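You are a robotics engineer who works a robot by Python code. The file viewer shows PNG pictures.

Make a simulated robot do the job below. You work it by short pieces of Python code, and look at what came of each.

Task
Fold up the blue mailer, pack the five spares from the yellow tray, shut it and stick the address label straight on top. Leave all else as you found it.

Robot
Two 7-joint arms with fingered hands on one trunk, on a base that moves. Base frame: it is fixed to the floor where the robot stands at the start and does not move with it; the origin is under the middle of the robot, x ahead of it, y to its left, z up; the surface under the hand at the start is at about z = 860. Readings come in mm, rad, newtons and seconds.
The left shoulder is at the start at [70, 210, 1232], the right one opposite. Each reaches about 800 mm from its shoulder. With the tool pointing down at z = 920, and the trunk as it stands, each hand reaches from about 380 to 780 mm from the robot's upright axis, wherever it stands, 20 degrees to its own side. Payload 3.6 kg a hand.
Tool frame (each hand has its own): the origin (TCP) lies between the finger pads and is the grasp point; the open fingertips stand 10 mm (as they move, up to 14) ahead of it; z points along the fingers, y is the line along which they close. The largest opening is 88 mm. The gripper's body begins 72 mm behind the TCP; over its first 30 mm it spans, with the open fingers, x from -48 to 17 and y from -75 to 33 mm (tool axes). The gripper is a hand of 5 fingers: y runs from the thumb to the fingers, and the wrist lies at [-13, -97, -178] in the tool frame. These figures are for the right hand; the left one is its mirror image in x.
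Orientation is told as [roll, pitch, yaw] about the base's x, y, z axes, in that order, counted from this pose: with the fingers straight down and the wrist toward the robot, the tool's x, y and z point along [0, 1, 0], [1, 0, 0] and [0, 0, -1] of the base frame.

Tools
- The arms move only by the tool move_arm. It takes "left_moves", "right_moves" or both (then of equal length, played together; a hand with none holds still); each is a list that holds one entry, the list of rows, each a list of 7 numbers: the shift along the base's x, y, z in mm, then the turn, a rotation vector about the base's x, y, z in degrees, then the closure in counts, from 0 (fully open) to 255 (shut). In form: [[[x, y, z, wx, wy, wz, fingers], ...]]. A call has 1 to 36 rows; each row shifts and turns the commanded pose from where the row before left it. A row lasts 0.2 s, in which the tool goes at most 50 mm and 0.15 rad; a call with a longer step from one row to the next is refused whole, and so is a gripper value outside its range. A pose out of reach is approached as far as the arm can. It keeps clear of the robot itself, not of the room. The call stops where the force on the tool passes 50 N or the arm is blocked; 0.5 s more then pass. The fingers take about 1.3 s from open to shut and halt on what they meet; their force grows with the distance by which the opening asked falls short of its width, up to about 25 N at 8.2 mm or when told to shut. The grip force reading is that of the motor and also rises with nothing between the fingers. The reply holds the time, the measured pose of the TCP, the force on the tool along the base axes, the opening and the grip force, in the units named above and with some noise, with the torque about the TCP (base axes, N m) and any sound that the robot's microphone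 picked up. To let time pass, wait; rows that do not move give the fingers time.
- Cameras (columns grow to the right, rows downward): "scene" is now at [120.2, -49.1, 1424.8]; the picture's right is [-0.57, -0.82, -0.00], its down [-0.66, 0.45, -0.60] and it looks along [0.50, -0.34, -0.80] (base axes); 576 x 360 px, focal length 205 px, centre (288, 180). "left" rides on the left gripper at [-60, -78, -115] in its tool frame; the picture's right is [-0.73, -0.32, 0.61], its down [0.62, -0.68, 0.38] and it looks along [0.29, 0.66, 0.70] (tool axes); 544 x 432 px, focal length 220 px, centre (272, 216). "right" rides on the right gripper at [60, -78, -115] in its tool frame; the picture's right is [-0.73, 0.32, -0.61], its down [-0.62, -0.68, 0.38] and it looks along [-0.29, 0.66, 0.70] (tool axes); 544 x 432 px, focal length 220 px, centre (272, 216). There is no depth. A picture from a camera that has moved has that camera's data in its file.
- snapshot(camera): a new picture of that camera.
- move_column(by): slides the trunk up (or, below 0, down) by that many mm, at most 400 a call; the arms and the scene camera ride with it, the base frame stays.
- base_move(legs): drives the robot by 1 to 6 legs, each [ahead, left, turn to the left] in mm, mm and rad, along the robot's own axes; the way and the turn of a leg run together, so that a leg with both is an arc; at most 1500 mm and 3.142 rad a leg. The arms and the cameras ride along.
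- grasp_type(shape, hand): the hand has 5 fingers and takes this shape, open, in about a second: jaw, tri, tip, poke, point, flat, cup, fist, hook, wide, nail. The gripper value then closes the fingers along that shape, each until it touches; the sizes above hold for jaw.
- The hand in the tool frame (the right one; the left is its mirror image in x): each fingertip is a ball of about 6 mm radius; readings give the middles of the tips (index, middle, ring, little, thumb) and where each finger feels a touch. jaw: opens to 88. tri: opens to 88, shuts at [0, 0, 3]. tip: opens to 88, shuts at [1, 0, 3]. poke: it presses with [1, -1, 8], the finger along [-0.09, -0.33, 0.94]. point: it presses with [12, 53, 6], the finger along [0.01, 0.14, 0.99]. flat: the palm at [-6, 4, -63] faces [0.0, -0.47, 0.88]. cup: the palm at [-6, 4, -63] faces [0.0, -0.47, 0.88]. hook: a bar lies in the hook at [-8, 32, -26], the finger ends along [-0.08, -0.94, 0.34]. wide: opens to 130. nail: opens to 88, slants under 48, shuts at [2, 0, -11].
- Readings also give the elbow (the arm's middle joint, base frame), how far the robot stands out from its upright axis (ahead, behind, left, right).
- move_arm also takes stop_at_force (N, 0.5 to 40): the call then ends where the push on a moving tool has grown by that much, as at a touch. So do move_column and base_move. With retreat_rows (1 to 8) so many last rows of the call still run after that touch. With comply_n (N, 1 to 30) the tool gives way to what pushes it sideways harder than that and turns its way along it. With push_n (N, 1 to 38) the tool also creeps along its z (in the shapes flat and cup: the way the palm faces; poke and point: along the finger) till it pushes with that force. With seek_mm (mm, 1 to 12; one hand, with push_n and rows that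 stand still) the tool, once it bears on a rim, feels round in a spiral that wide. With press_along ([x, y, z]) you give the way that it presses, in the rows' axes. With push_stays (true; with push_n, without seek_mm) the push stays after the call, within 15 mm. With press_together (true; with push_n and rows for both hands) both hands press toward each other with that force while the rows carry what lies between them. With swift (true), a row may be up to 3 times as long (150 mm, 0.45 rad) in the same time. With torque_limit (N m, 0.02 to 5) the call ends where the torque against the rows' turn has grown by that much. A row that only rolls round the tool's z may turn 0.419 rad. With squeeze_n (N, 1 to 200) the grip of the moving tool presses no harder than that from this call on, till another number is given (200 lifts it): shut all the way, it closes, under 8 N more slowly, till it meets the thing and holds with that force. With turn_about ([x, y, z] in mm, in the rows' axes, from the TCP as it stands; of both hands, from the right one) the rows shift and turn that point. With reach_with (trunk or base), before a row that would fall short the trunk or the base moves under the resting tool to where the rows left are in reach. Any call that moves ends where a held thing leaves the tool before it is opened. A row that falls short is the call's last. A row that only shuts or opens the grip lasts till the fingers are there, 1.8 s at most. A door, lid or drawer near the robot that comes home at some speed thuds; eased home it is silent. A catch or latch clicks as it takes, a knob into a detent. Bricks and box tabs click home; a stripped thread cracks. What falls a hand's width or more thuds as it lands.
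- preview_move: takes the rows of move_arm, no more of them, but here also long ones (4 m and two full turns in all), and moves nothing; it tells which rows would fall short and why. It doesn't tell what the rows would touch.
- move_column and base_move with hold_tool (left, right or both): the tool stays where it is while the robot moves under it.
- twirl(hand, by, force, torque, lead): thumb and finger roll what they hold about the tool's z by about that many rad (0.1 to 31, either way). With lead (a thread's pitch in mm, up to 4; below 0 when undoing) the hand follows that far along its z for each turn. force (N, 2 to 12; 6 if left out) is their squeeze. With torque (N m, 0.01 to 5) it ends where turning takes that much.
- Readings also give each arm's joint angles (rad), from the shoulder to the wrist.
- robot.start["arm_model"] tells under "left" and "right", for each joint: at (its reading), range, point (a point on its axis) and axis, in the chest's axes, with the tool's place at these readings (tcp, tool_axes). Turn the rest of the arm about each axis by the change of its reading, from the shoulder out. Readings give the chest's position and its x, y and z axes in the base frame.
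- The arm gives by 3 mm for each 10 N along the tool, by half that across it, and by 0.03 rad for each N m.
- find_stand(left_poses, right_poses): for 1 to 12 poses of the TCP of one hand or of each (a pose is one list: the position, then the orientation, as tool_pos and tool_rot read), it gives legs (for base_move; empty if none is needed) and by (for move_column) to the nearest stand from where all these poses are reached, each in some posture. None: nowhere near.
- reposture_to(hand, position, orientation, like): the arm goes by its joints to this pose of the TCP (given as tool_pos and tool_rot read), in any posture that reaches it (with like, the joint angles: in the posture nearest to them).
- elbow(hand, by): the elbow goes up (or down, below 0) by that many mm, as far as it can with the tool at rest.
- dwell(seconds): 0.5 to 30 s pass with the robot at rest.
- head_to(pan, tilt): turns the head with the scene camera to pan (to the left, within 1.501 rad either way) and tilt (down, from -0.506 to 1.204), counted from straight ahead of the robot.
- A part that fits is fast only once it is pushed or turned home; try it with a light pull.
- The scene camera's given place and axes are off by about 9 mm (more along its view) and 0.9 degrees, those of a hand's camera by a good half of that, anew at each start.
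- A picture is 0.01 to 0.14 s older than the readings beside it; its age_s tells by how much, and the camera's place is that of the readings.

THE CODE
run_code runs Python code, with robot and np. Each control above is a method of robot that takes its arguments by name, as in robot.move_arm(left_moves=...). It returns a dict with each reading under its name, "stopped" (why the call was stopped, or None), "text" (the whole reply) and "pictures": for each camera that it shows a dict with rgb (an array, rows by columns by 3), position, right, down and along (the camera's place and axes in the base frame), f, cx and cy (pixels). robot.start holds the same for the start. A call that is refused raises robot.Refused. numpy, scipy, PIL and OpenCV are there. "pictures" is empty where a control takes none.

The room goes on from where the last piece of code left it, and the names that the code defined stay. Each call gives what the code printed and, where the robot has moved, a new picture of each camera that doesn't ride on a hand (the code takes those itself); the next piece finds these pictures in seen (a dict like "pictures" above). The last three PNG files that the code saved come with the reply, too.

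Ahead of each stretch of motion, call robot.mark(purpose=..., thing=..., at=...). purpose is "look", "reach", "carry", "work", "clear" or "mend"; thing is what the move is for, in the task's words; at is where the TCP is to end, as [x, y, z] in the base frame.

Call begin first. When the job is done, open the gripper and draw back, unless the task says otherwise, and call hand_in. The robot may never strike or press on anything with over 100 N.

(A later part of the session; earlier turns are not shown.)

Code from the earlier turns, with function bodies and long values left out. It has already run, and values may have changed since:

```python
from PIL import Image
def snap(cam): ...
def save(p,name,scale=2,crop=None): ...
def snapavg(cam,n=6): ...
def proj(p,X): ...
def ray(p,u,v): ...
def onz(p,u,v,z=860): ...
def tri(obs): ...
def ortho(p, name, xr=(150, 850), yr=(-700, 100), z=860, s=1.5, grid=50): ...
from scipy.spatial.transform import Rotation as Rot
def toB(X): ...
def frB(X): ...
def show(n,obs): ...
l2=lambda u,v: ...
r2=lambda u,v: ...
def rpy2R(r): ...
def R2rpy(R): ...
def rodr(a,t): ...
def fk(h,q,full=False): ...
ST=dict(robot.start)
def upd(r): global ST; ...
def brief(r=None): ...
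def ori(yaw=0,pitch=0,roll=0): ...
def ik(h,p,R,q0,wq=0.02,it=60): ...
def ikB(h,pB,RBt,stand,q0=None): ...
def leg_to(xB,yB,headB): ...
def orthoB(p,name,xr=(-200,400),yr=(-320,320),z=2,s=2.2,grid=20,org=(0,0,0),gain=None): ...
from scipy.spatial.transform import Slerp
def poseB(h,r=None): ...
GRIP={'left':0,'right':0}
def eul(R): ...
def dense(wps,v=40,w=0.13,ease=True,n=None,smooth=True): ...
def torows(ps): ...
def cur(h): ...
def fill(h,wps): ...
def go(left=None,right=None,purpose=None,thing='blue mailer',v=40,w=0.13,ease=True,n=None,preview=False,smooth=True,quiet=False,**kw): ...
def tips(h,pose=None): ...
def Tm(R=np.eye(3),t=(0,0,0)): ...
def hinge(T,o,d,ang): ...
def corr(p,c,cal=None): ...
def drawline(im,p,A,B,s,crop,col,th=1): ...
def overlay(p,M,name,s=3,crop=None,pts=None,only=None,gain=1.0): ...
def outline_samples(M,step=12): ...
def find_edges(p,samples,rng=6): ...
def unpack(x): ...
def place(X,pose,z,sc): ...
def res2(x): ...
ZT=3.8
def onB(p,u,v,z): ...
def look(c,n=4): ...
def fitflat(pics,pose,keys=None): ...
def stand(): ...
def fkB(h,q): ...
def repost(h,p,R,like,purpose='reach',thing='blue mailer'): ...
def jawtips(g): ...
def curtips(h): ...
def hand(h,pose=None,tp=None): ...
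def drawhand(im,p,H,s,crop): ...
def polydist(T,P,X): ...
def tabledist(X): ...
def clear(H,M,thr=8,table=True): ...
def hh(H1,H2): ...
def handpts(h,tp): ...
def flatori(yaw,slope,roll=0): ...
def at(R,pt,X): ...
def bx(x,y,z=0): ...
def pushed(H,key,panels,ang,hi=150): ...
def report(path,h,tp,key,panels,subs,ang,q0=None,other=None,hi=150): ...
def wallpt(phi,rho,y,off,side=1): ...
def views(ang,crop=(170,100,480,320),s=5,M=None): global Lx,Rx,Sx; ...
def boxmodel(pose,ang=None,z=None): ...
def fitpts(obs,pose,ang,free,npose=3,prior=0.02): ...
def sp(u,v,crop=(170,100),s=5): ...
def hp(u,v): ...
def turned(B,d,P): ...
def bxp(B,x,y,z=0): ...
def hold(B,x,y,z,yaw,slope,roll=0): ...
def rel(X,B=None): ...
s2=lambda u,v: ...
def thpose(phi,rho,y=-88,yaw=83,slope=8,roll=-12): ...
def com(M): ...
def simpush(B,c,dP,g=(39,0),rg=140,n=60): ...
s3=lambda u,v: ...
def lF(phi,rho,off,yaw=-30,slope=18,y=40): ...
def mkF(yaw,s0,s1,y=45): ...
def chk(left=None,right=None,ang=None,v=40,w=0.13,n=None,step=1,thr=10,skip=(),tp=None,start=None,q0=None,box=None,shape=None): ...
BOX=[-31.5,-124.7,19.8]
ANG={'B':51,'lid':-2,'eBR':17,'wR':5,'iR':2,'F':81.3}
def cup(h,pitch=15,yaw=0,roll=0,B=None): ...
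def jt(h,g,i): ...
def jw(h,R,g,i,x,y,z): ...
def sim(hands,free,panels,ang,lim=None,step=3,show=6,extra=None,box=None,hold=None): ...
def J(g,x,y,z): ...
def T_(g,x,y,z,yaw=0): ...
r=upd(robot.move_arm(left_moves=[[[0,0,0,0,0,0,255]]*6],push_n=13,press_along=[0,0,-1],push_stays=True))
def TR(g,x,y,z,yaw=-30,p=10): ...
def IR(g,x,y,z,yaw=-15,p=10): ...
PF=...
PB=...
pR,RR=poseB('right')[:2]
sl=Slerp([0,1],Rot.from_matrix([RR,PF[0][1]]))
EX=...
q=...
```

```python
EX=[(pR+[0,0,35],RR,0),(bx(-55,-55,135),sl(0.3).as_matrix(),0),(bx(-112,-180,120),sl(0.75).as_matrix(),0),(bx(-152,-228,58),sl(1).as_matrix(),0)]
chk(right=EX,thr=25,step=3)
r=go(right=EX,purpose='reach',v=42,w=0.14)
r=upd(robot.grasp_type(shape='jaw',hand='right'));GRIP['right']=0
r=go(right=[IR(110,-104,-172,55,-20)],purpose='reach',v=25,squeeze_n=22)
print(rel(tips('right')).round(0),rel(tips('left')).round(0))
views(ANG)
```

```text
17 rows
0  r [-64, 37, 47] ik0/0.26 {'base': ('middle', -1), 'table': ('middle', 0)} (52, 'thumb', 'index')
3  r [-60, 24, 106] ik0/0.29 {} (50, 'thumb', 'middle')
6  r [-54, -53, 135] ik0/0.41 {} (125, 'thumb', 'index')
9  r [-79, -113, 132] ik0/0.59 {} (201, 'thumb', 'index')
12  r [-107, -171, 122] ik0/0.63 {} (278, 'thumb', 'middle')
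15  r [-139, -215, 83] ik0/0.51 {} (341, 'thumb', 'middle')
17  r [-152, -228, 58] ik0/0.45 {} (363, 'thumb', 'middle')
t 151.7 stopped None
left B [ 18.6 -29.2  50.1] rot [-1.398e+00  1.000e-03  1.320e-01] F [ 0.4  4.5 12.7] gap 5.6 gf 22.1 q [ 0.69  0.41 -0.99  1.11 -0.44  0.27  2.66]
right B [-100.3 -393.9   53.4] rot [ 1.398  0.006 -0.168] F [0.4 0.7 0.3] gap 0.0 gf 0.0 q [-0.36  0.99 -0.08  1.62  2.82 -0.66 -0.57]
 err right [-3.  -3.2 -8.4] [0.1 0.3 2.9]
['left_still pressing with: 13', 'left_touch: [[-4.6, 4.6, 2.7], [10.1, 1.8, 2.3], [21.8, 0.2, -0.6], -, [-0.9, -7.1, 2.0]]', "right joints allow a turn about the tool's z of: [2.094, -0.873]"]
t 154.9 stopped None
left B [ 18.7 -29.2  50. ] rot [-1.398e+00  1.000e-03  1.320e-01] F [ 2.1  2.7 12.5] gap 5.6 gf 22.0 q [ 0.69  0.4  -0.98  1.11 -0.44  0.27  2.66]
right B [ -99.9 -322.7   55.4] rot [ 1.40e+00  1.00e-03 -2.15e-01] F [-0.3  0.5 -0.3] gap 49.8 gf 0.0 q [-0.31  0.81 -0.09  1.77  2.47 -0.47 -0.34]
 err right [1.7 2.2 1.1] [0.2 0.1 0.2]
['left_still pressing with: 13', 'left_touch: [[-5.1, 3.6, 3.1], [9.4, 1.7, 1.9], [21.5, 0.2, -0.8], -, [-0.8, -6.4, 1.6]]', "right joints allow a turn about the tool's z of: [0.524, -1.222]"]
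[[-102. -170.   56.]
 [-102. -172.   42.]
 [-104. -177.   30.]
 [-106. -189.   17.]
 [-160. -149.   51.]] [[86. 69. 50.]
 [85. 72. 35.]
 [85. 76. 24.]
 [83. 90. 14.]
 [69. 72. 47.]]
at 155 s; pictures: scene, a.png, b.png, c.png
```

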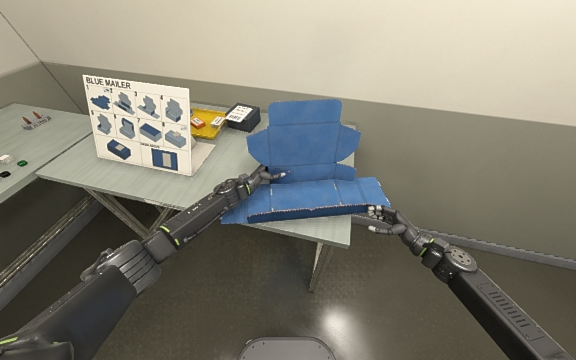

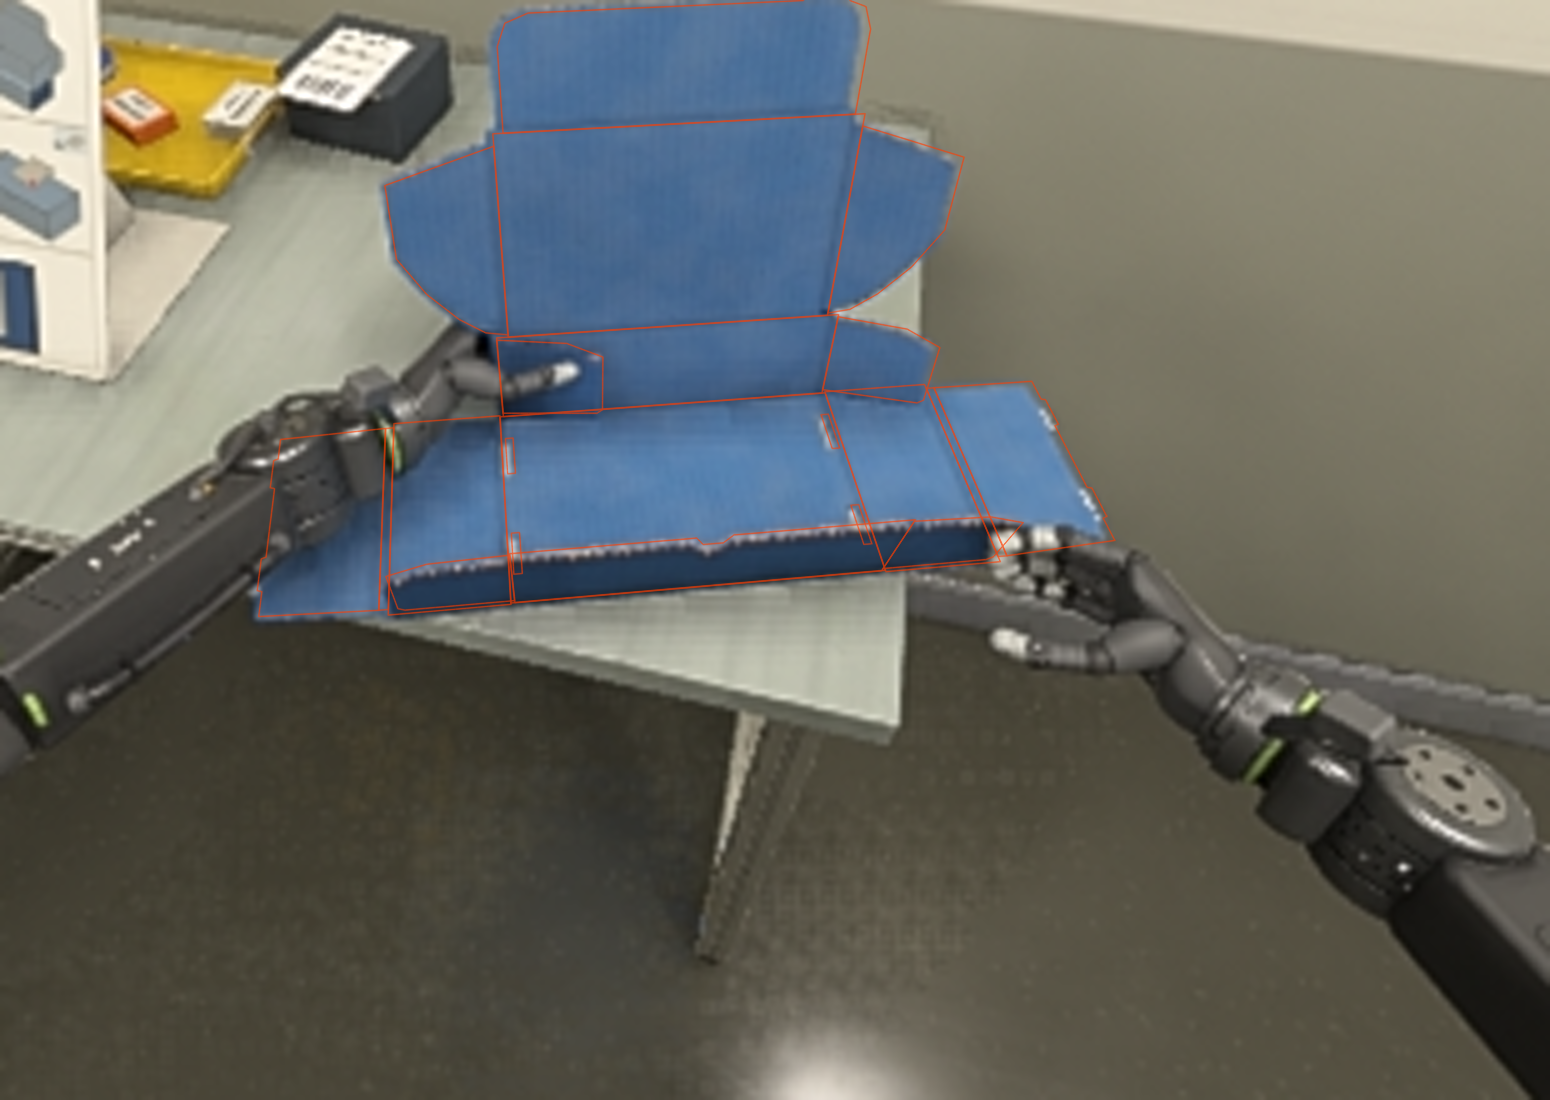

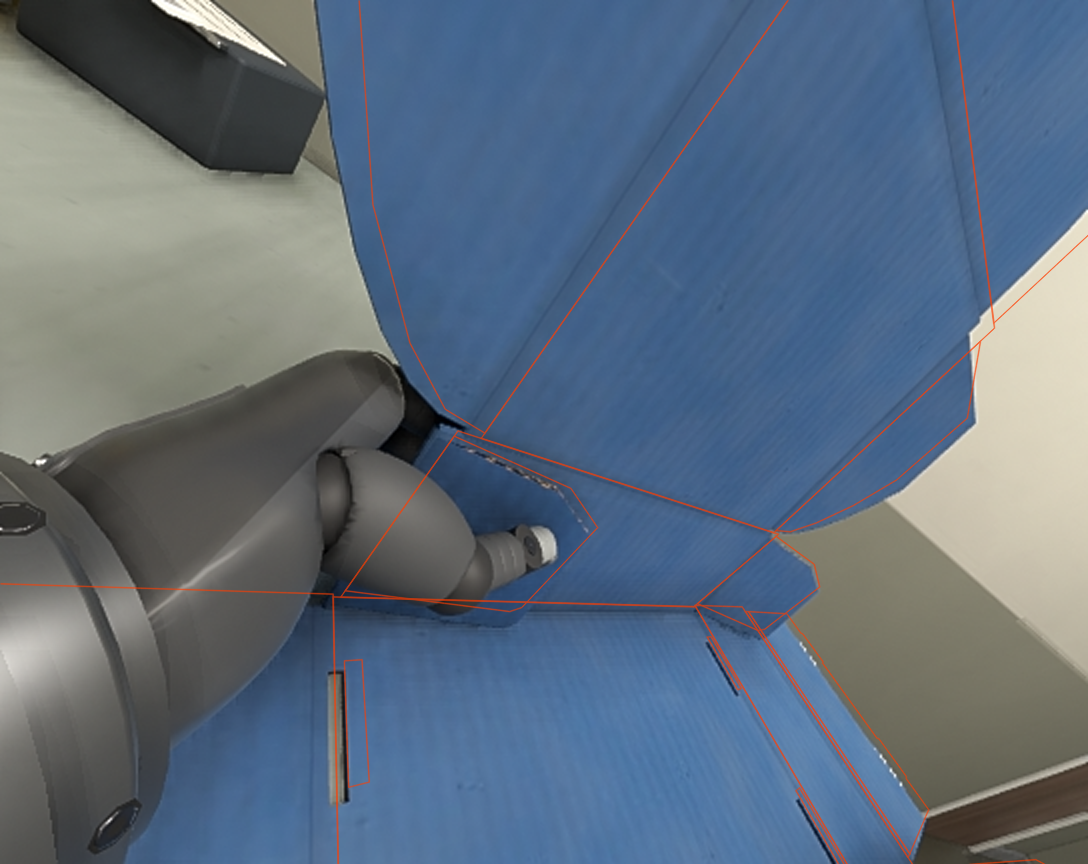

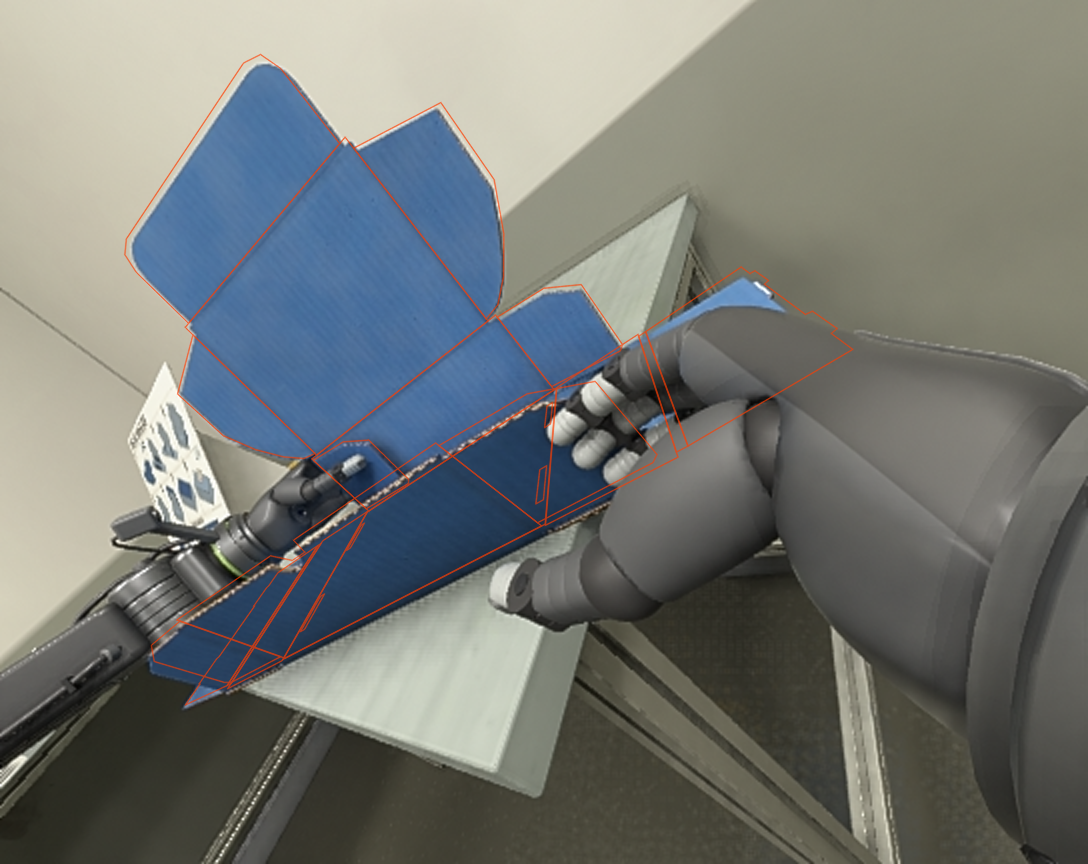

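```python
r=go(right=PF[2:6],purpose='work',v=18)
print(rel(tips('right')).round(0),r.get('right_touch'))
S_a=look('scene',1);R_a=look('right',1);overlay(R_a,boxmodel(BOX,{**ANG,'eFR':152,'F':84}),'d.png',2)
r=go(right=PF[6:8]+[IR(130,10,-195,56,-24)],purpose='clear',v=20)
ANG['eFR']=88
views(ANG)
Image.open('d.png').save('b.png')
```

```text
t 157.5 stopped None
left B [ 18.6 -29.3  50.1] rot [-1.398e+00  1.000e-03  1.300e-01] F [ 1.   3.3 12.9] gap 5.5 gf 22.0 q [ 0.69  0.41 -0.98  1.11 -0.44  0.27  2.66]
right B [ -71.4 -224.5   55.4] rot [ 1.394  0.    -0.049] F [-0.8 -2.4  1.2] gap 20.5 gf 4.9 q [ 0.09  0.76 -0.46  1.65  2.33 -0.45 -0.21]
 err right [ 0.7 -2.1  1.1] [-0.1 -0.  -0.3]
['left_still pressing with: 13', 'left_touch: [[-4.5, 4.6, 2.8], [9.4, 2.1, 1.9], [23.2, 0.3, 0.8], -, [-1.3, -8.2, 1.9]]', 'right_touch: [[4.9, 9.0, 1.1], -, -, -, [-1.0, 0.1, 0.6]]', "right joints allow a turn about the tool's z of: [2.443, -1.047]"]
[[-58. -79.  56.]
 [-59. -84.  42.]
 [-58. -86.  29.]
 [-59. -99.  17.]
 [-77. -80.  53.]] [[4.9, 9.0, 1.1], None, None, None, [-1.0, 0.1, 0.6]]
t 160.3 stopped None
left B [ 18.5 -29.1  49.7] rot [-1.398e+00  1.000e-03  1.300e-01] F [ 0.6  2.5 12.5] gap 5.7 gf 22.1 q [ 0.69  0.41 -0.99  1.12 -0.44  0.27  2.66]
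right B [  15.1 -305.9   53.3] rot [ 1.396  0.    -0.281] F [-0.  -0.8  0. ] gap 43.3 gf 0.0 q [ 0.16  0.75 -0.34  1.42  2.4  -0.47 -0.24]
 err right [-1.6  0.2 -2. ] [-0.   0.   0.4]
['left_still pressing with: 13', 'left_touch: [[-5.2, 4.8, 3.3], [8.2, 1.8, 1.8], [22.0, 0.3, 0.8], -, [-1.0, -6.8, 2.5]]', "right joints allow a turn about the tool's z of: [2.269, -1.047]"]
at 160 s; pictures: scene, a.png, c.png, b.png
```

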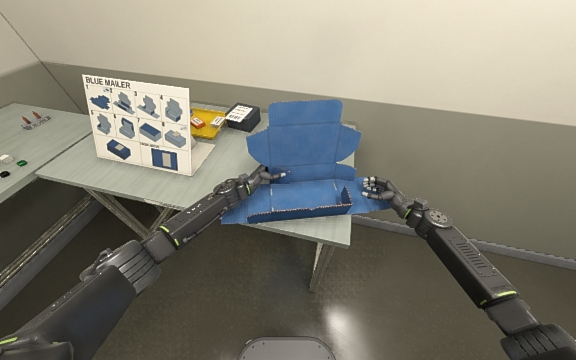

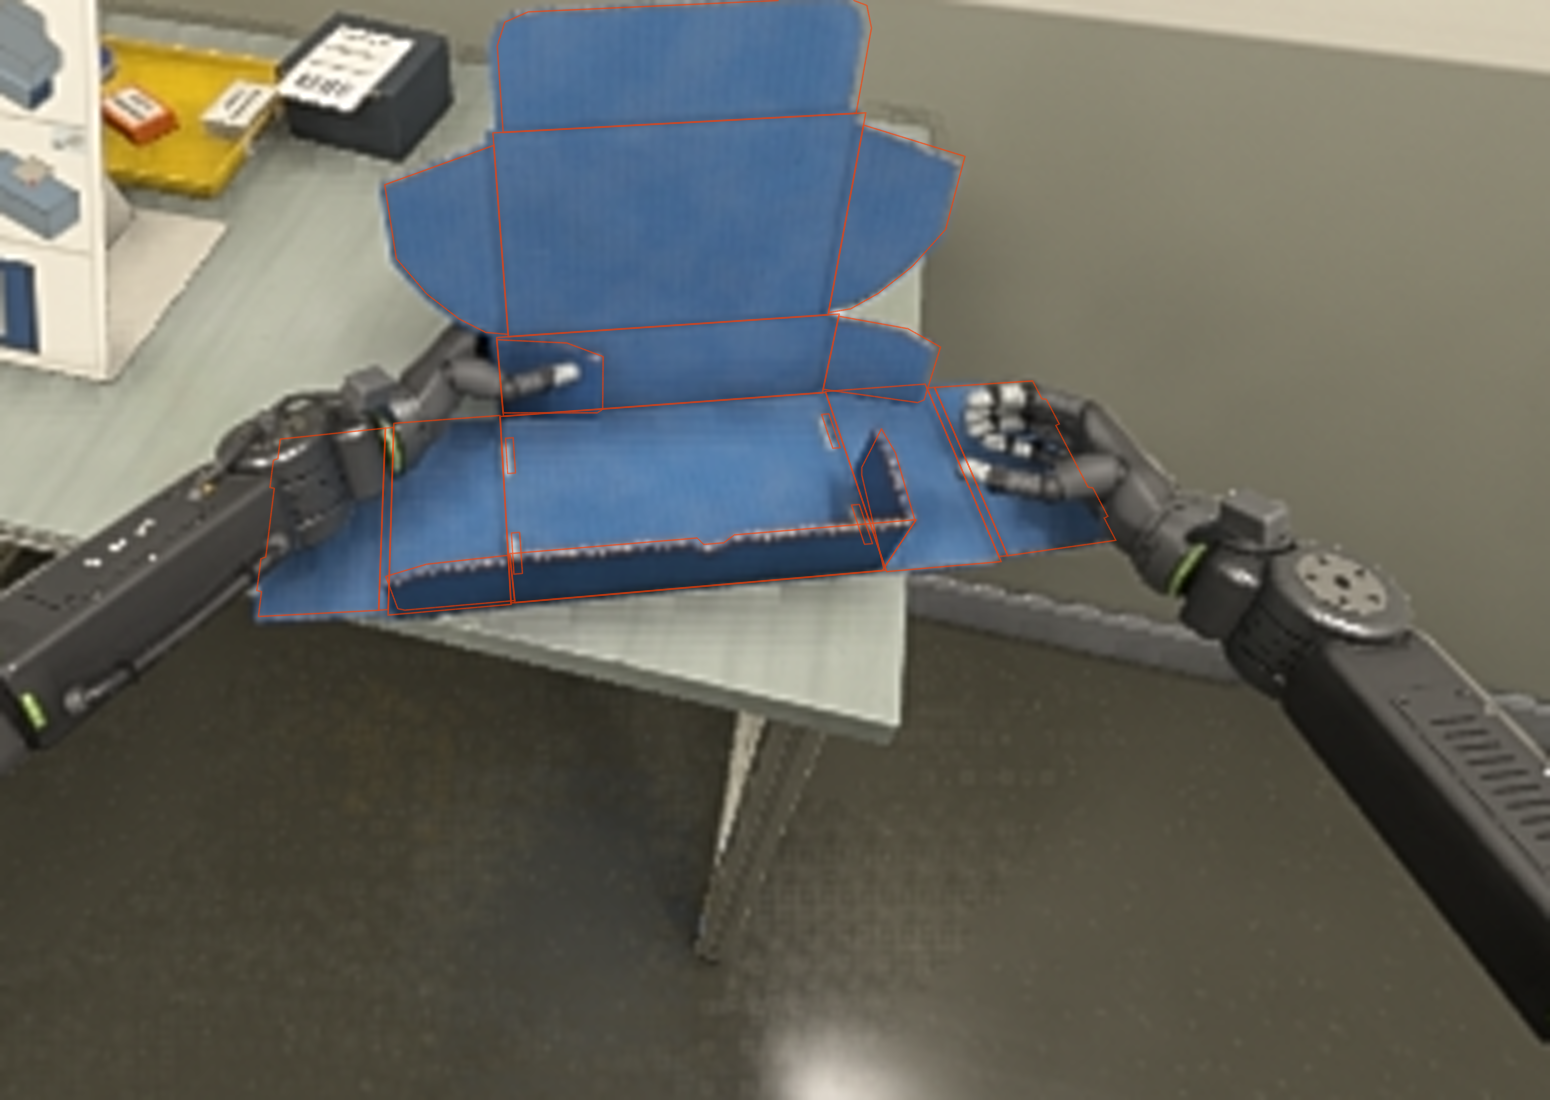

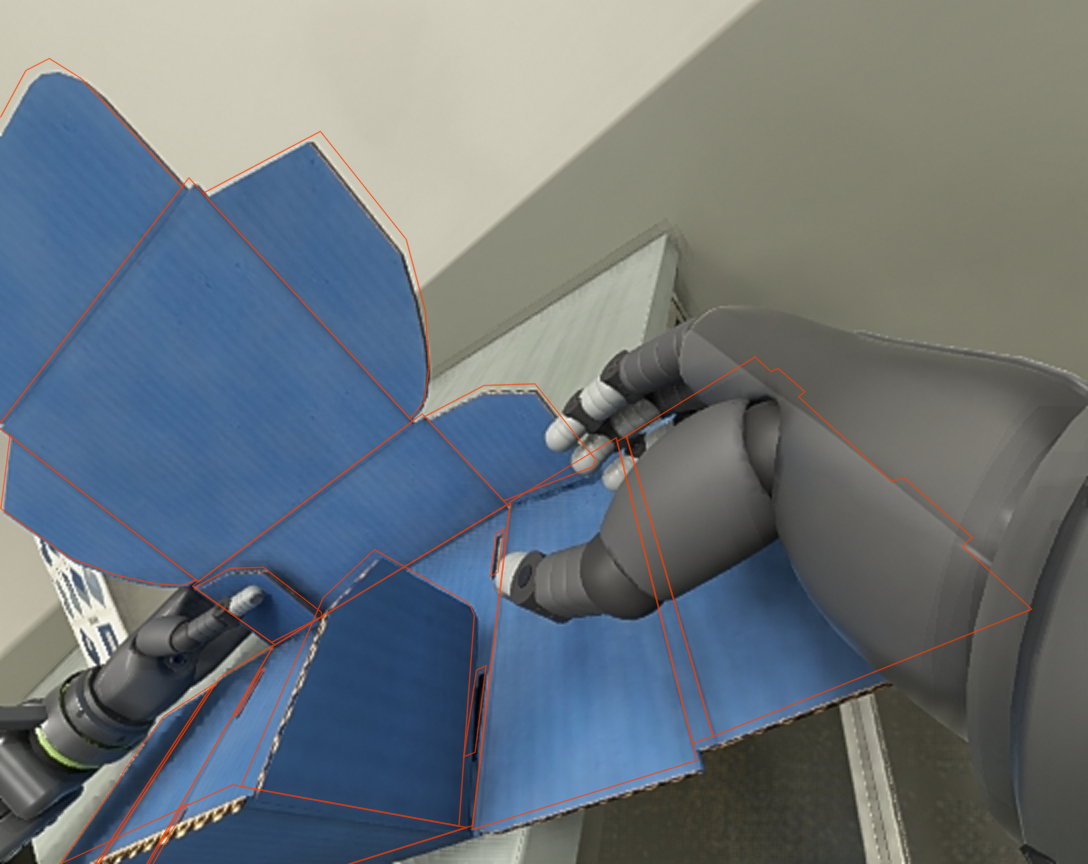

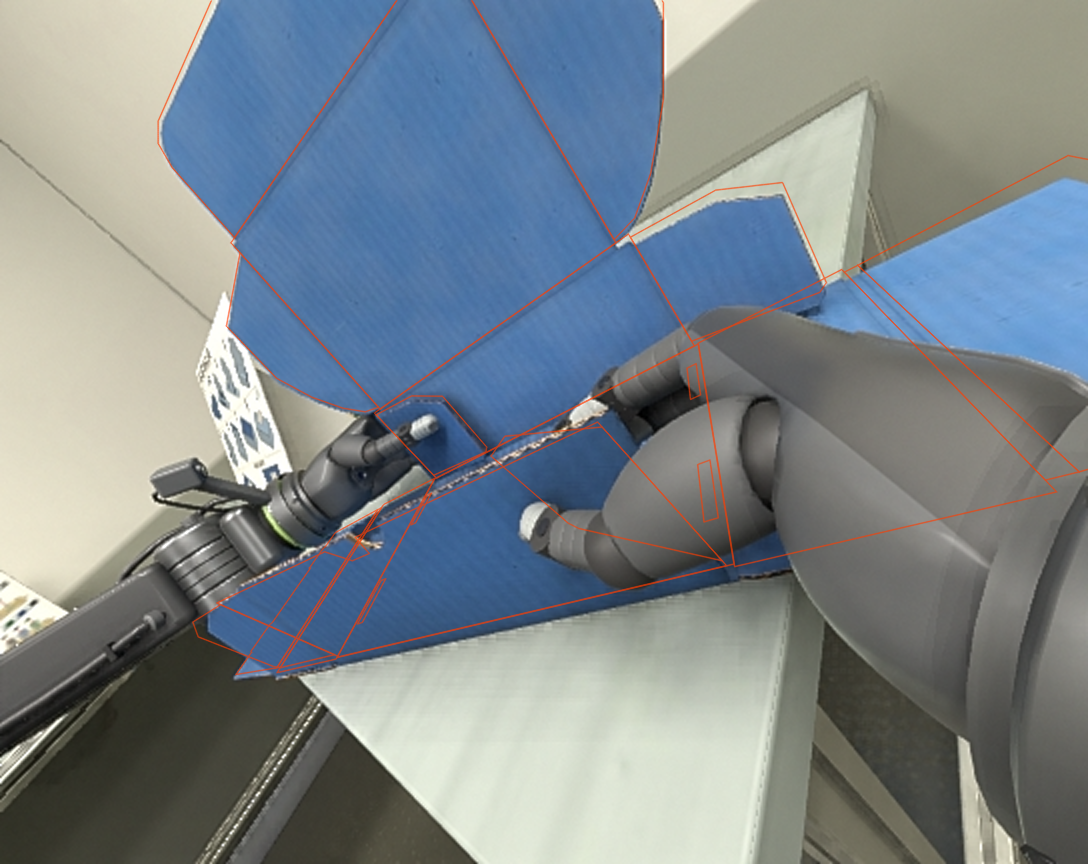

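```python
PB=[TR(170,62,-210,50),TR(170,87,-174,49),TR(140,50,-160,51),TR(90,29,-126,53),TR(65,32,-99,52,-25),TR(65,45,-79,51,-23),TR(65,60,-71,50,-22)]
chk(right=PB,tp={'right':jawtips},skip=('eBR',),thr=8,v=20,step=1)
r=go(right=PB,purpose='work',v=22)
print(rel(tips('right')).round(0),r.get('right_touch'))
R_a=look('right',1);overlay(R_a,boxmodel(BOX,{**ANG,'eBR':163}),'d.png',2)
r=go(right=[TR(65,44,-80,51,-23),TR(65,31,-102,52,-25),TR(70,24,-140,53,-25),TR(100,0,-215,54,-28)],purpose='clear',v=22)
ANG['eBR']=88
views(ANG)
Image.open('d.png').save('b.png')
```

```text
17 rows
0  r [-18, -186, 49] ik0/0.61 {} (255, 'thumb', 'thumb')
1  r [-8, -190, 50] ik0/0.60 {} (254, 'thumb', 'thumb')
2  r [10, -197, 50] ik0/0.60 {} (254, 'thumb', 'thumb')
3  r [32, -205, 50] ik0/0.59 {} (256, 'thumb', 'thumb')
4  r [51, -212, 50] ik0/0.59 {} (259, 'thumb', 'thumb')
5  r [66, -218, 50] ik0/0.59 {} (263, 'thumb', 'thumb')
6  r [76, -222, 50] ik0/0.60 {} (266, 'thumb', 'thumb')
7  r [86, -217, 50] ik0/0.61 {} (262, 'thumb', 'thumb')
8  r [100, -195, 50] ik0/0.65 {} (240, 'index', 'thumb')
9  r [103, -186, 50] ik0/0.65 {} (230, 'index', 'thumb')
10  r [82, -179, 51] ik0/0.67 {} (222, 'thumb', 'thumb')
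11  r [65, -170, 52] ik0/0.69 {} (213, 'thumb', 'thumb')
12  r [58, -150, 53] ik0/0.70 {} (193, 'thumb', 'thumb')
13  r [62, -132, 53] ik0/0.69 {} (175, 'thumb', 'thumb')
14  r [68, -114, 52] ik0/0.67 {} (157, 'thumb', 'thumb')
15  r [78, -98, 51] ik0/0.65 {} (141, 'thumb', 'thumb')
16  r [89, -90, 51] ik0/0.63 {} (132, 'thumb', 'thumb')
17  r [96, -87, 50] ik0/0.62 {} (129, 'thumb', 'thumb')
t 164.0 stopped None
left B [ 18.6 -29.2  49.7] rot [-1.4e+00  1.0e-03  1.3e-01] F [ 2.8  2.7 14.5] gap 5.3 gf 22.0 q [ 0.68  0.41 -0.98  1.12 -0.44  0.27  2.66]
right B [  88.9 -172.4   55.5] rot [ 1.396  0.004 -0.258] F [-0.5 -0.6 -0.2] gap 66.4 gf 0.0 q [ 0.55  0.44 -0.56  1.07  2.22 -0.41 -0.18]
 err right [0.9 1.7 1.4] [-0.   0.2 -0.3]
['left_still pressing with: 13', 'left_touch: [[-5.3, 2.7, 3.1], [9.1, 1.6, 2.6], [23.3, -0.1, 1.0], -, [-0.1, -7.1, 2.4]]', 'right_touch: [-, -, -, -, [-0.1, -38.9, 5.2]]', "right joints allow a turn about the tool's z of: [1.745, -0.524]"]
[[ 134.  -96.   56.]
 [ 133.  -98.   43.]
 [ 132. -104.   28.]
 [ 127. -118.   18.]
 [  59.  -69.   51.]] [None, None, None, None, [-0.1, -38.9, 5.2]]
t 166.8 stopped None
left B [ 18.5 -29.3  49.6] rot [-1.4e+00  1.0e-03  1.3e-01] F [ 1.7  2.6 14. ] gap 5.3 gf 21.5 q [ 0.68  0.4  -0.98  1.11 -0.44  0.27  2.66]
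right B [  73.1 -335.7   56.7] rot [ 1.393 -0.005 -0.355] F [ 1.   0.  -1.1] gap 52.9 gf 0.1 q [ 0.33  0.7  -0.35  1.17  2.39 -0.54 -0.26]
 err right [-0.8 -2.3 -1.4] [-0.2 -0.3  0.2]
['left_still pressing with: 13', 'left_touch: [[-5.0, 4.3, 3.3], [10.1, 0.8, 1.8], [23.7, 0.1, 1.5], -, [-0.6, -7.7, 2.3]]', "right joints allow a turn about the tool's z of: [1.92, -0.698]"]
at 167 s; pictures: scene, a.png, c.png, b.png
```

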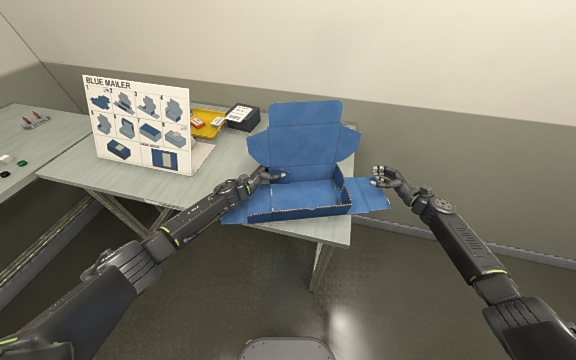

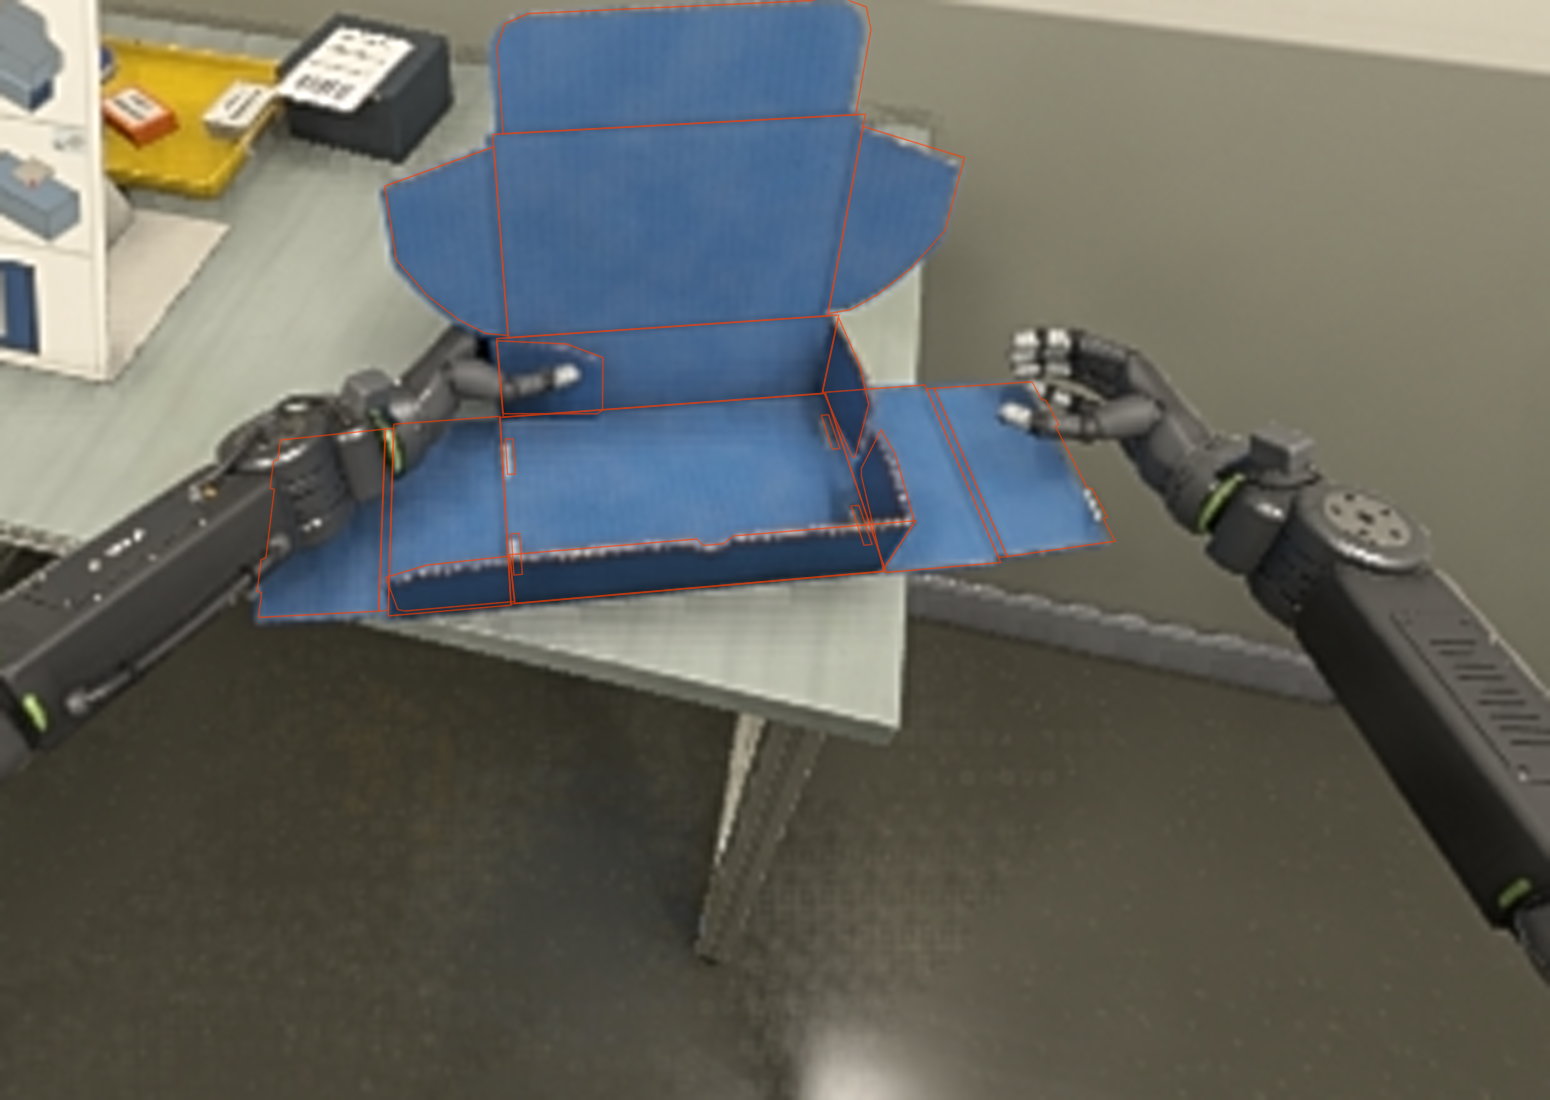

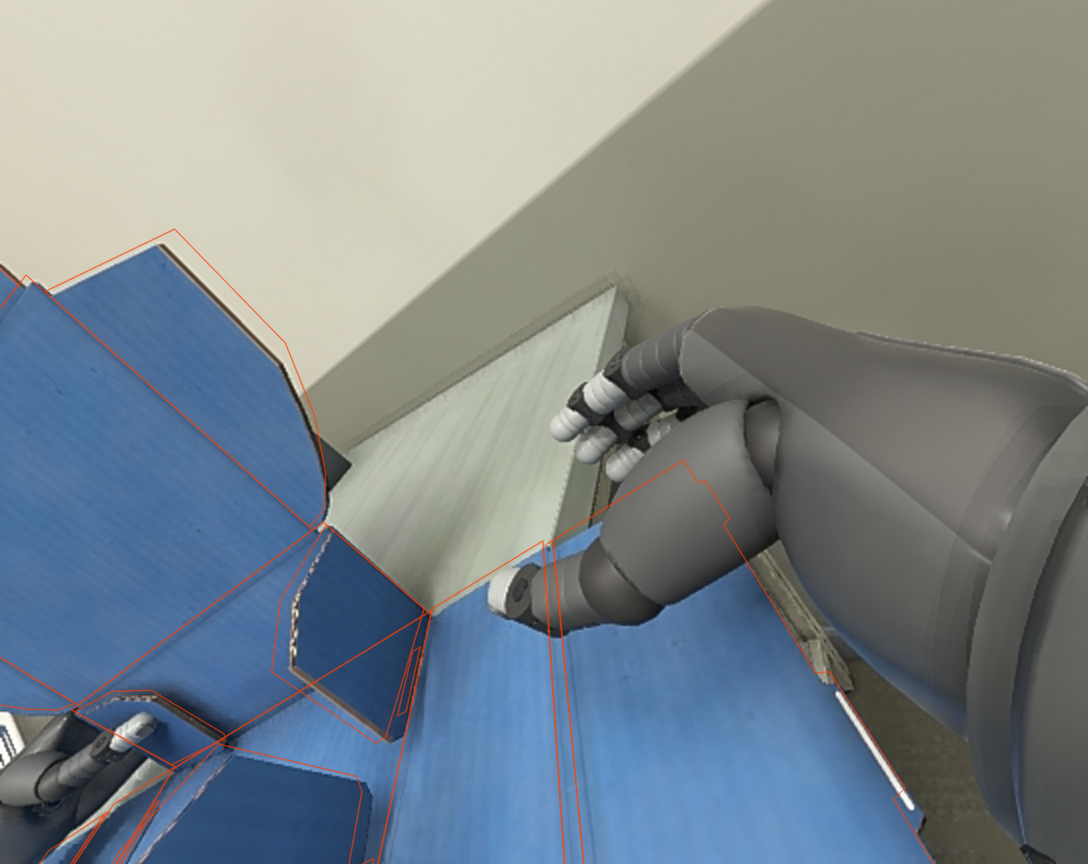

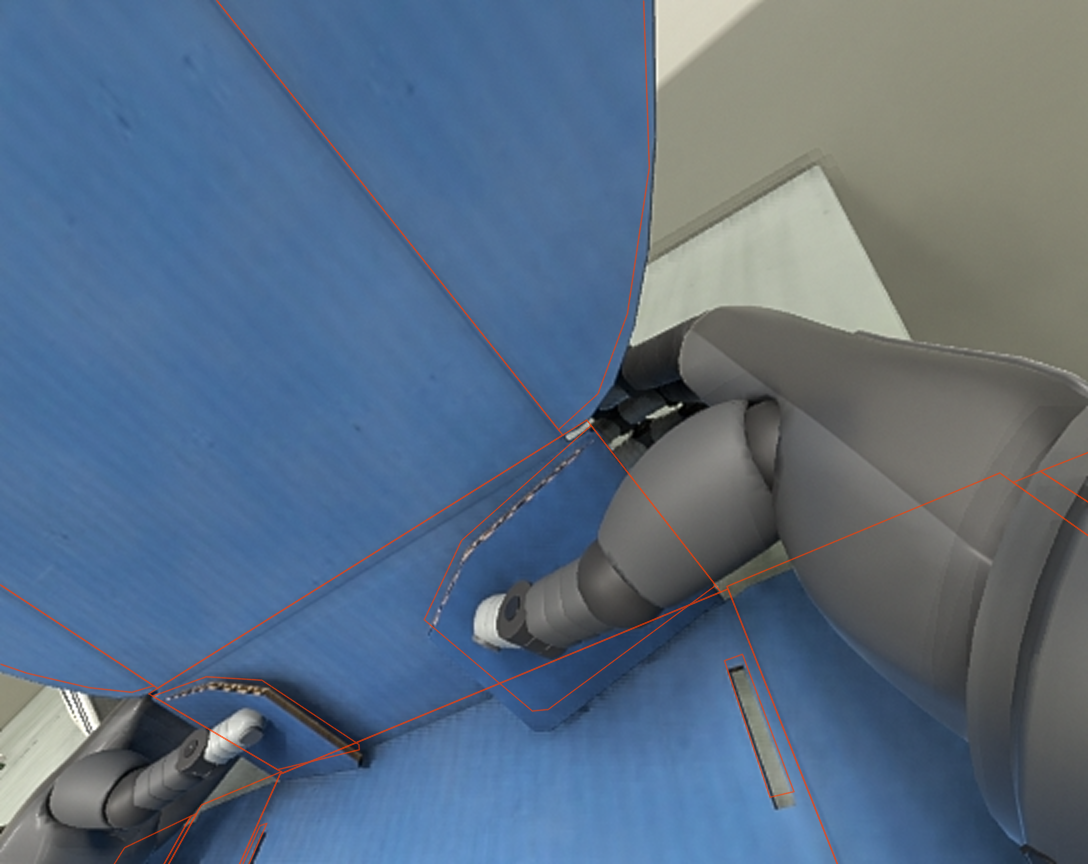

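```python
ANG.update(eBR=85,eFR=88,iR=0)
def sidept(al,be,d,off=8):
    a,b=np.radians(al),np.radians(be);u=lambda t:np.array([np.cos(t),np.sin(t)])
    return 76.2*u(a)+5.9*u(a+b/2)+d*u(a+b)+off*np.array([np.sin(a+b),-np.cos(a+b)])
def hz(h,yaw,pitch,roll,B=None):
    "tool z points inward (yaw about z, pitch down), roll 0: thumb to the front, roll 90: thumb below/outside"
    s=1 if h=='left' else -1
    return cup(h,pitch,yaw,0,B)@Rot.from_euler('z',s*roll,degrees=True).as_matrix()
print((Rot.from_euler('z',-BOX[2],degrees=True).as_matrix()@hz('right',0,0,90)).round(2))
def rollwp(h,al,be,d,x,yaw,pitch,roll,g,off=8,i=0):
    s=1 if h=='left' else -1;p=sidept(al,be,d,off)
    return jw(h,hz(h,-s*yaw*-1*-1 if False else yaw,pitch,roll),g,i,x,s*(120.5+p[0]),p[1])
```

```text
[[-1.  0.  0.]
 [-0.  0.  1.]
 [ 0.  1.  0.]]
at 167 s; pictures: none, as the robot has not moved
```

```python
def rollwp(h,al,be,d,x,yaw,pitch,roll,g,off=8,i=0):
    s=1 if h=='left' else -1;p=sidept(al,be,d,off)
    return jw(h,hz(h,s*yaw,pitch,roll),g,i,x,s*(120.5+p[0]),p[1])
def mkroll(h,x0=-15):
    return [rollwp(h,0,0,50,x0-5,32,0,25,130,22),rollwp(h,8,10,50,x0-5,32,0,28,125),rollwp(h,25,22,50,x0-5,30,3,40,100),rollwp(h,55,30,50,x0-5,27,10,55,50),rollwp(h,86,44,50,x0-5,22,22,72,0),
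      rollwp(h,90,70,50,x0,15,36,85,0),rollwp(h,90,92,48,x0,10,48,90,35),rollwp(h,90,120,46,x0,5,64,90,95),rollwp(h,90,150,45,x0,2,80,90,160),rollwp(h,90,178,45,x0,0,90,90,230)]
PR=mkroll('right')
def exR(M,a): return np.array([max(0,-(M['iR'][1][:,2].min()-ZT+3))*60])
sim({'right':(PR,jawtips)},['R','sR','iR'],['R','sR','iR'],ANG,lim={'R':(-5,90.5)},extra=exR,hold=hand('left'),show=7,step=4)
q=np.array(ST['right_joint angles'])
for w in PR:
    q,e,er,mg=ikB('right',w[0],w[1],stand(),q);print(q.round(2),round(e),round(mg,2),rel(hand('right',w,jawtips(w[2]))[0][-1]).round(), rel(w[0]+w[1]@jt('right',w[2],4)).round())
```

```text
0 [-40, -243, -38, 130] {'R': 0, 'sR': 0, 'iR': 0} {} T80 (326, 'thumb', 'thumb')
7 [-40, -242, -10, 126] {'R': 5, 'sR': 3, 'iR': 2} {'iR': 'index-0@[65, -24]'} T77 (319, 'thumb', 'thumb')
14 [-40, -239, 18, 115] {'R': 15, 'sR': 6, 'iR': 6} {'iR': 'index-0@[50, -20]'} T74 (312, 'thumb', 'thumb')
21 [-40, -226, 43, 99] {'R': 26, 'sR': 11, 'iR': 10} {'iR': 'index-0@[50, -20]'} T68 (301, 'thumb', 'thumb')
28 [-41, -208, 66, 77] {'R': 39, 'sR': 13, 'iR': 12} {'iR': 'index-0@[51, -20]'} T62 (285, 'thumb', 'thumb')
35 [-41, -183, 81, 55] {'R': 52, 'sR': 15, 'iR': 14} {'iR': 'index-0@[52, -20]'} T55 (267, 'thumb', 'thumb')
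42 [-40, -155, 82, 33] {'R': 67, 'sR': 17, 'iR': 15} {'iR': 'index-0@[43, -20]'} T41 (238, 'middle', 'thumb')
49 [-39, -123, 81, 12] {'R': 90, 'sR': 9, 'iR': 8} {'eFR': 'thumb1@[22, -36]', 'R': 'thumb-0@[39, -61]', 'iR': 'index-0@[41, -20]'} T34 (205, 'middle', 'thumb')
56 [-34, -108, 80, 0] {'R': 90, 'sR': 22, 'iR': 20} {'eFR': 'thumb-5@[29, -31]', 'R': 'thumb-6@[35, -53]', 'iR': 'index-0@[49, -19]'} T30 (184, 'middle', 'thumb')
63 [-25, -103, 71, 0] {'R': 90, 'sR': 34, 'iR': 27} {'eFR': 'thumb-2@[41, -22]', 'R': 'thumb-2@[28, -39]', 'iR': 'index-0@[49, -16]'} T23 (166, 'middle', 'thumb')
70 [-19, -102, 63, 15] {'R': 86, 'sR': 47, 'iR': 38} {'eFR': 'thumb3@[53, -20]', 'R': 'thumb-0@[28, -28]', 'iR': 'middle-0@[52, -1]'} T22 (154, 'middle', 'thumb')
77 [-15, -102, 57, 48] {'R': 84, 'sR': 55, 'iR': 47} {'R': 'thumb1@[32, -20]', 'iR': 'middle-0@[55, -1]'} T25 (147, 'ring', 'thumb')
84 [-13, -102, 51, 91] {'R': 84, 'sR': 64, 'iR': 56} {'eFR': 'thumb4@[66, -24]', 'R': 'thumb-0@[35, -16]', 'iR': 'middle-0@[53, -1]'} T29 (144, 'ring', 'thumb')
91 [-11, -105, 45, 139] {'R': 88, 'sR': 73, 'iR': 66} {'eFR': 'thumb2@[69, -26]', 'R': 'thumb-0@[36, -13]', 'iR': 'middle-0@[48, -1]'} T31 (147, 'ring', 'thumb')
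98 [-10, -112, 37, 206] {'R': 90, 'sR': 86, 'iR': 82} {'eFR': 'thumb-2@[71, -23]', 'R': 'thumb-1@[33, -10]', 'iR': 'index-0@[44, -15]'} T28 (152, 'ring', 'thumb')
100 [-10, -115, 35, 230] {'R': 90, 'sR': 90, 'iR': 87} {'eFR': 'thumb-3@[71, -21]', 'R': 'thumb-2@[32, -10]', 'iR': 'index-0@[45, -15]'} T27 (154, 'ring', 'thumb')
rest {'R': np.float64(47.0), 'sR': np.float64(47.0), 'iR': np.float64(45.0)}
[ 0.5   0.37  0.15  0.21  2.45 -1.39 -1.23] 1 0.0 [-160. -319.  -48.] [ -61. -228.  -50.]
[ 0.29  0.33  0.27  0.72  2.36 -1.23 -1.04] 0 0.16 [-160. -319.  -11.] [ -61. -227.  -11.]
[ 0.24  0.35  0.22  0.9   2.4  -1.23 -1.13] 0 0.17 [-154. -311.   24.] [ -62. -213.   21.]
[ 0.2   0.38  0.13  1.16  2.37 -1.18 -1.25] 0 0.21 [-144. -274.   66.] [ -64. -171.   48.]
[ 0.29  0.47 -0.15  1.21  2.37 -1.18 -1.48] 0 0.21 [-121. -228.   82.] [ -58. -122.   37.]
[ 0.62  0.63 -0.64  1.    2.49 -1.28 -1.72] 0 0.11 [ -79. -230.   96.] [ -34. -129.   26.]
[ 0.86  0.66 -0.99  0.92  2.52 -1.31 -1.79] 0 0.09 [ -55. -227.  115.] [ -21. -133.   29.]
[ 1.05  0.68 -1.28  0.97  2.42 -1.24 -1.7 ] 0 0.16 [ -39. -211.  140.] [ -15. -132.   34.]
[ 1.23  0.68 -1.52  1.05  2.28 -1.15 -1.57] 0 0.24 [ -31. -188.  158.] [ -12. -130.   35.]
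[ 1.33  0.65 -1.68  1.09  2.2  -1.11 -1.49] 0 0.28 [ -27. -175.  163.] [ -10. -126.   32.]
at 167 s; pictures: none, as the robot has not moved
```

```python
def mkroll(h,x0=-15):
    return [rollwp(h,0,0,52,x0-22,42,0,8,200,20),rollwp(h,8,10,52,x0-22,42,0,12,180),rollwp(h,25,22,51,x0-18,40,4,28,130),rollwp(h,55,30,50,x0-12,36,15,50,60),rollwp(h,86,44,49,x0-6,29,31,72,0),
      rollwp(h,90,70,48,x0,20,39,85,0),rollwp(h,90,92,47,x0,14,49,90,40),rollwp(h,90,120,45,x0,8,64,90,108),rollwp(h,90,150,44,x0,3,80,90,170),rollwp(h,90,176,44,x0,0,90,90,235)]
PR=mkroll('right')
sim({'right':(PR,jawtips)},['R','sR','iR'],['R','sR','iR'],ANG,lim={'R':(-5,90.5)},extra=exR,hold=hand('left'),show=7,step=4)
AR=[jw('right',hz('right',-38,5,4),200,0,-25,-305,30),jw('right',hz('right',-42,0,8),215,0,-42,-305,-20),PR[0]]
q=chk(right=AR+PR,tp={'right':jawtips},skip=('R','sR'),thr=8,v=25,step=2)
go(right=AR+PR,preview=True,v=30)
```

```text
0 [-50, -247, -27, 200] {'R': 0, 'sR': 0, 'iR': 0} {} T83 (327, 'thumb', 'thumb')
7 [-51, -245, 1, 185] {'R': 5, 'sR': 3, 'iR': 2} {'iR': 'index-0@[67, -40]'} T81 (320, 'thumb', 'thumb')
14 [-52, -239, 27, 161] {'R': 15, 'sR': 6, 'iR': 6} {'iR': 'index-0@[52, -36]'} T78 (312, 'thumb', 'thumb')
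21 [-52, -224, 51, 129] {'R': 26, 'sR': 11, 'iR': 10} {'iR': 'index-0@[51, -33]'} T71 (297, 'thumb', 'thumb')
28 [-52, -203, 72, 97] {'R': 42, 'sR': 12, 'iR': 7} {'R': 'thumb3@[84, -74]', 'sR': 'thumb-0@[7, -74]', 'iR': 'thumb-0@[0, -74]'} T67 (282, 'thumb', 'thumb')
35 [-51, -178, 85, 65] {'R': 57, 'sR': 10, 'iR': 9} {'R': 'thumb-0@[73, -75]', 'sR': 'thumb1@[-4, -75]', 'iR': 'index-0@[49, -27]'} T60 (265, 'thumb', 'thumb')
42 [-49, -154, 86, 40] {'R': 68, 'sR': 16, 'iR': 14} {'R': 'thumb-0@[58, -74]', 'iR': 'index-0@[44, -25]'} T48 (240, 'index', 'thumb')
49 [-46, -129, 85, 16] {'R': 83, 'sR': 17, 'iR': 15} {'R': 'thumb-0@[47, -71]', 'iR': 'index-0@[43, -22]'} T41 (210, 'index', 'thumb')
56 [-41, -113, 83, 0] {'R': 90, 'sR': 21, 'iR': 19} {'eFR': 'thumb2@[19, -39]', 'R': 'thumb1@[41, -64]', 'iR': 'index-0@[47, -21]'} T36 (189, 'middle', 'thumb')
63 [-30, -107, 72, 0] {'R': 90, 'sR': 34, 'iR': 26} {'eFR': 'thumb3@[34, -27]', 'R': 'thumb2@[32, -47]', 'iR': 'index-0@[47, -16]'} T27 (170, 'middle', 'thumb')
70 [-22, -104, 64, 18] {'R': 82, 'sR': 49, 'iR': 40} {'R': 'thumb-0@[31, -33]', 'iR': 'index-0@[58, -15]'} T24 (156, 'middle', 'thumb')
77 [-17, -102, 58, 57] {'R': 84, 'sR': 56, 'iR': 48} {'R': 'thumb-0@[34, -24]', 'iR': 'middle-0@[53, -1]'} T28 (149, 'ring', 'thumb')
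84 [-14, -102, 52, 107] {'R': 90, 'sR': 64, 'iR': 56} {'eFR': 'thumb0@[64, -27]', 'R': 'thumb-0@[37, -18]', 'iR': 'middle-0@[44, -1]'} T31 (147, 'ring', 'thumb')
91 [-12, -105, 46, 151] {'R': 90, 'sR': 74, 'iR': 67} {'eFR': 'thumb-1@[68, -27]', 'R': 'thumb-1@[37, -14]', 'iR': 'middle-0@[43, -1]'} T32 (148, 'ring', 'thumb')
98 [-10, -111, 38, 213] {'R': 90, 'sR': 86, 'iR': 81} {'eFR': 'thumb-5@[71, -24]', 'R': 'thumb-4@[35, -10]', 'iR': 'middle-0@[43, -1]'} T30 (151, 'ring', 'thumb')
100 [-10, -113, 36, 235] {'R': 90, 'sR': 89, 'iR': 86} {'eFR': 'thumb-6@[71, -23]', 'R': 'thumb-5@[33, -10]', 'iR': 'index-0@[44, -15]'} T28 (152, 'ring', 'thumb')
rest {'R': np.float64(47.0), 'sR': np.float64(46.0), 'iR': np.float64(44.0)}
32 rows
0  r [27, -234, 53] ik0/0.58 {} (283, 'thumb', 'thumb')
2  r [3, -262, 50] ik0/0.55 {} (315, 'thumb', 'thumb')
4  r [-31, -294, 33] ik0/0.51 {} (357, 'thumb', 'thumb')
6  r [-47, -300, -9] ik0/0.42 {'iR': ('thumb', 6)} (372, 'thumb', 'thumb')
8  r [-53, -272, -27] ik0/0.41 {} (350, 'thumb', 'thumb')
10  r [-51, -246, -6] ik0/0.47 {'iR': ('index', -3)} (321, 'thumb', 'thumb')
12  r [-52, -234, 38] ik0/0.47 {} (306, 'thumb', 'thumb')
14  r [-52, -209, 66] ik0/0.44 {} (287, 'thumb', 'thumb')
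16  r [-51, -179, 85] ik0/0.43 {} (266, 'thumb', 'thumb')
18  r [-48, -148, 85] ik0/0.40 {} (233, 'thumb', 'index')
20  r [-44, -120, 84] ik0/0.39 {'eFR': ('thumb', 4)} (199, 'thumb', 'index')
22  r [-34, -109, 76] ik0/0.31 {'eFR': ('thumb', 3)} (175, 'thumb', 'middle')
24  r [-22, -104, 65] ik0/0.21 {'eFR': ('thumb', 5)} (157, 'thumb', 'middle')
26  r [-16, -102, 57] ik0/0.19 {'eFR': ('thumb', 4)} (148, 'thumb', 'ring')
28  r [-13, -102, 50] ik0/0.22 {'eFR': ('thumb', -1)} (148, 'thumb', 'ring')
30  r [-11, -108, 41] ik0/0.26 {'eFR': ('thumb', -3)} (150, 'thumb', 'ring')
32  r [-10, -113, 36] ik0/0.28 {'eFR': ('thumb', -6)} (152, 'thumb', 'ring')
31 rows; every row is in reach
right fingertips at the last pose, as now bent (base frame): [[297.0, -570.0, 898.0], [311.0, -568.0, 898.0], [325.0, -567.0, 901.0], [337.0, -566.0, 910.0], [311.0, -635.0, 899.0]]
at 167 s; pictures: scene
```

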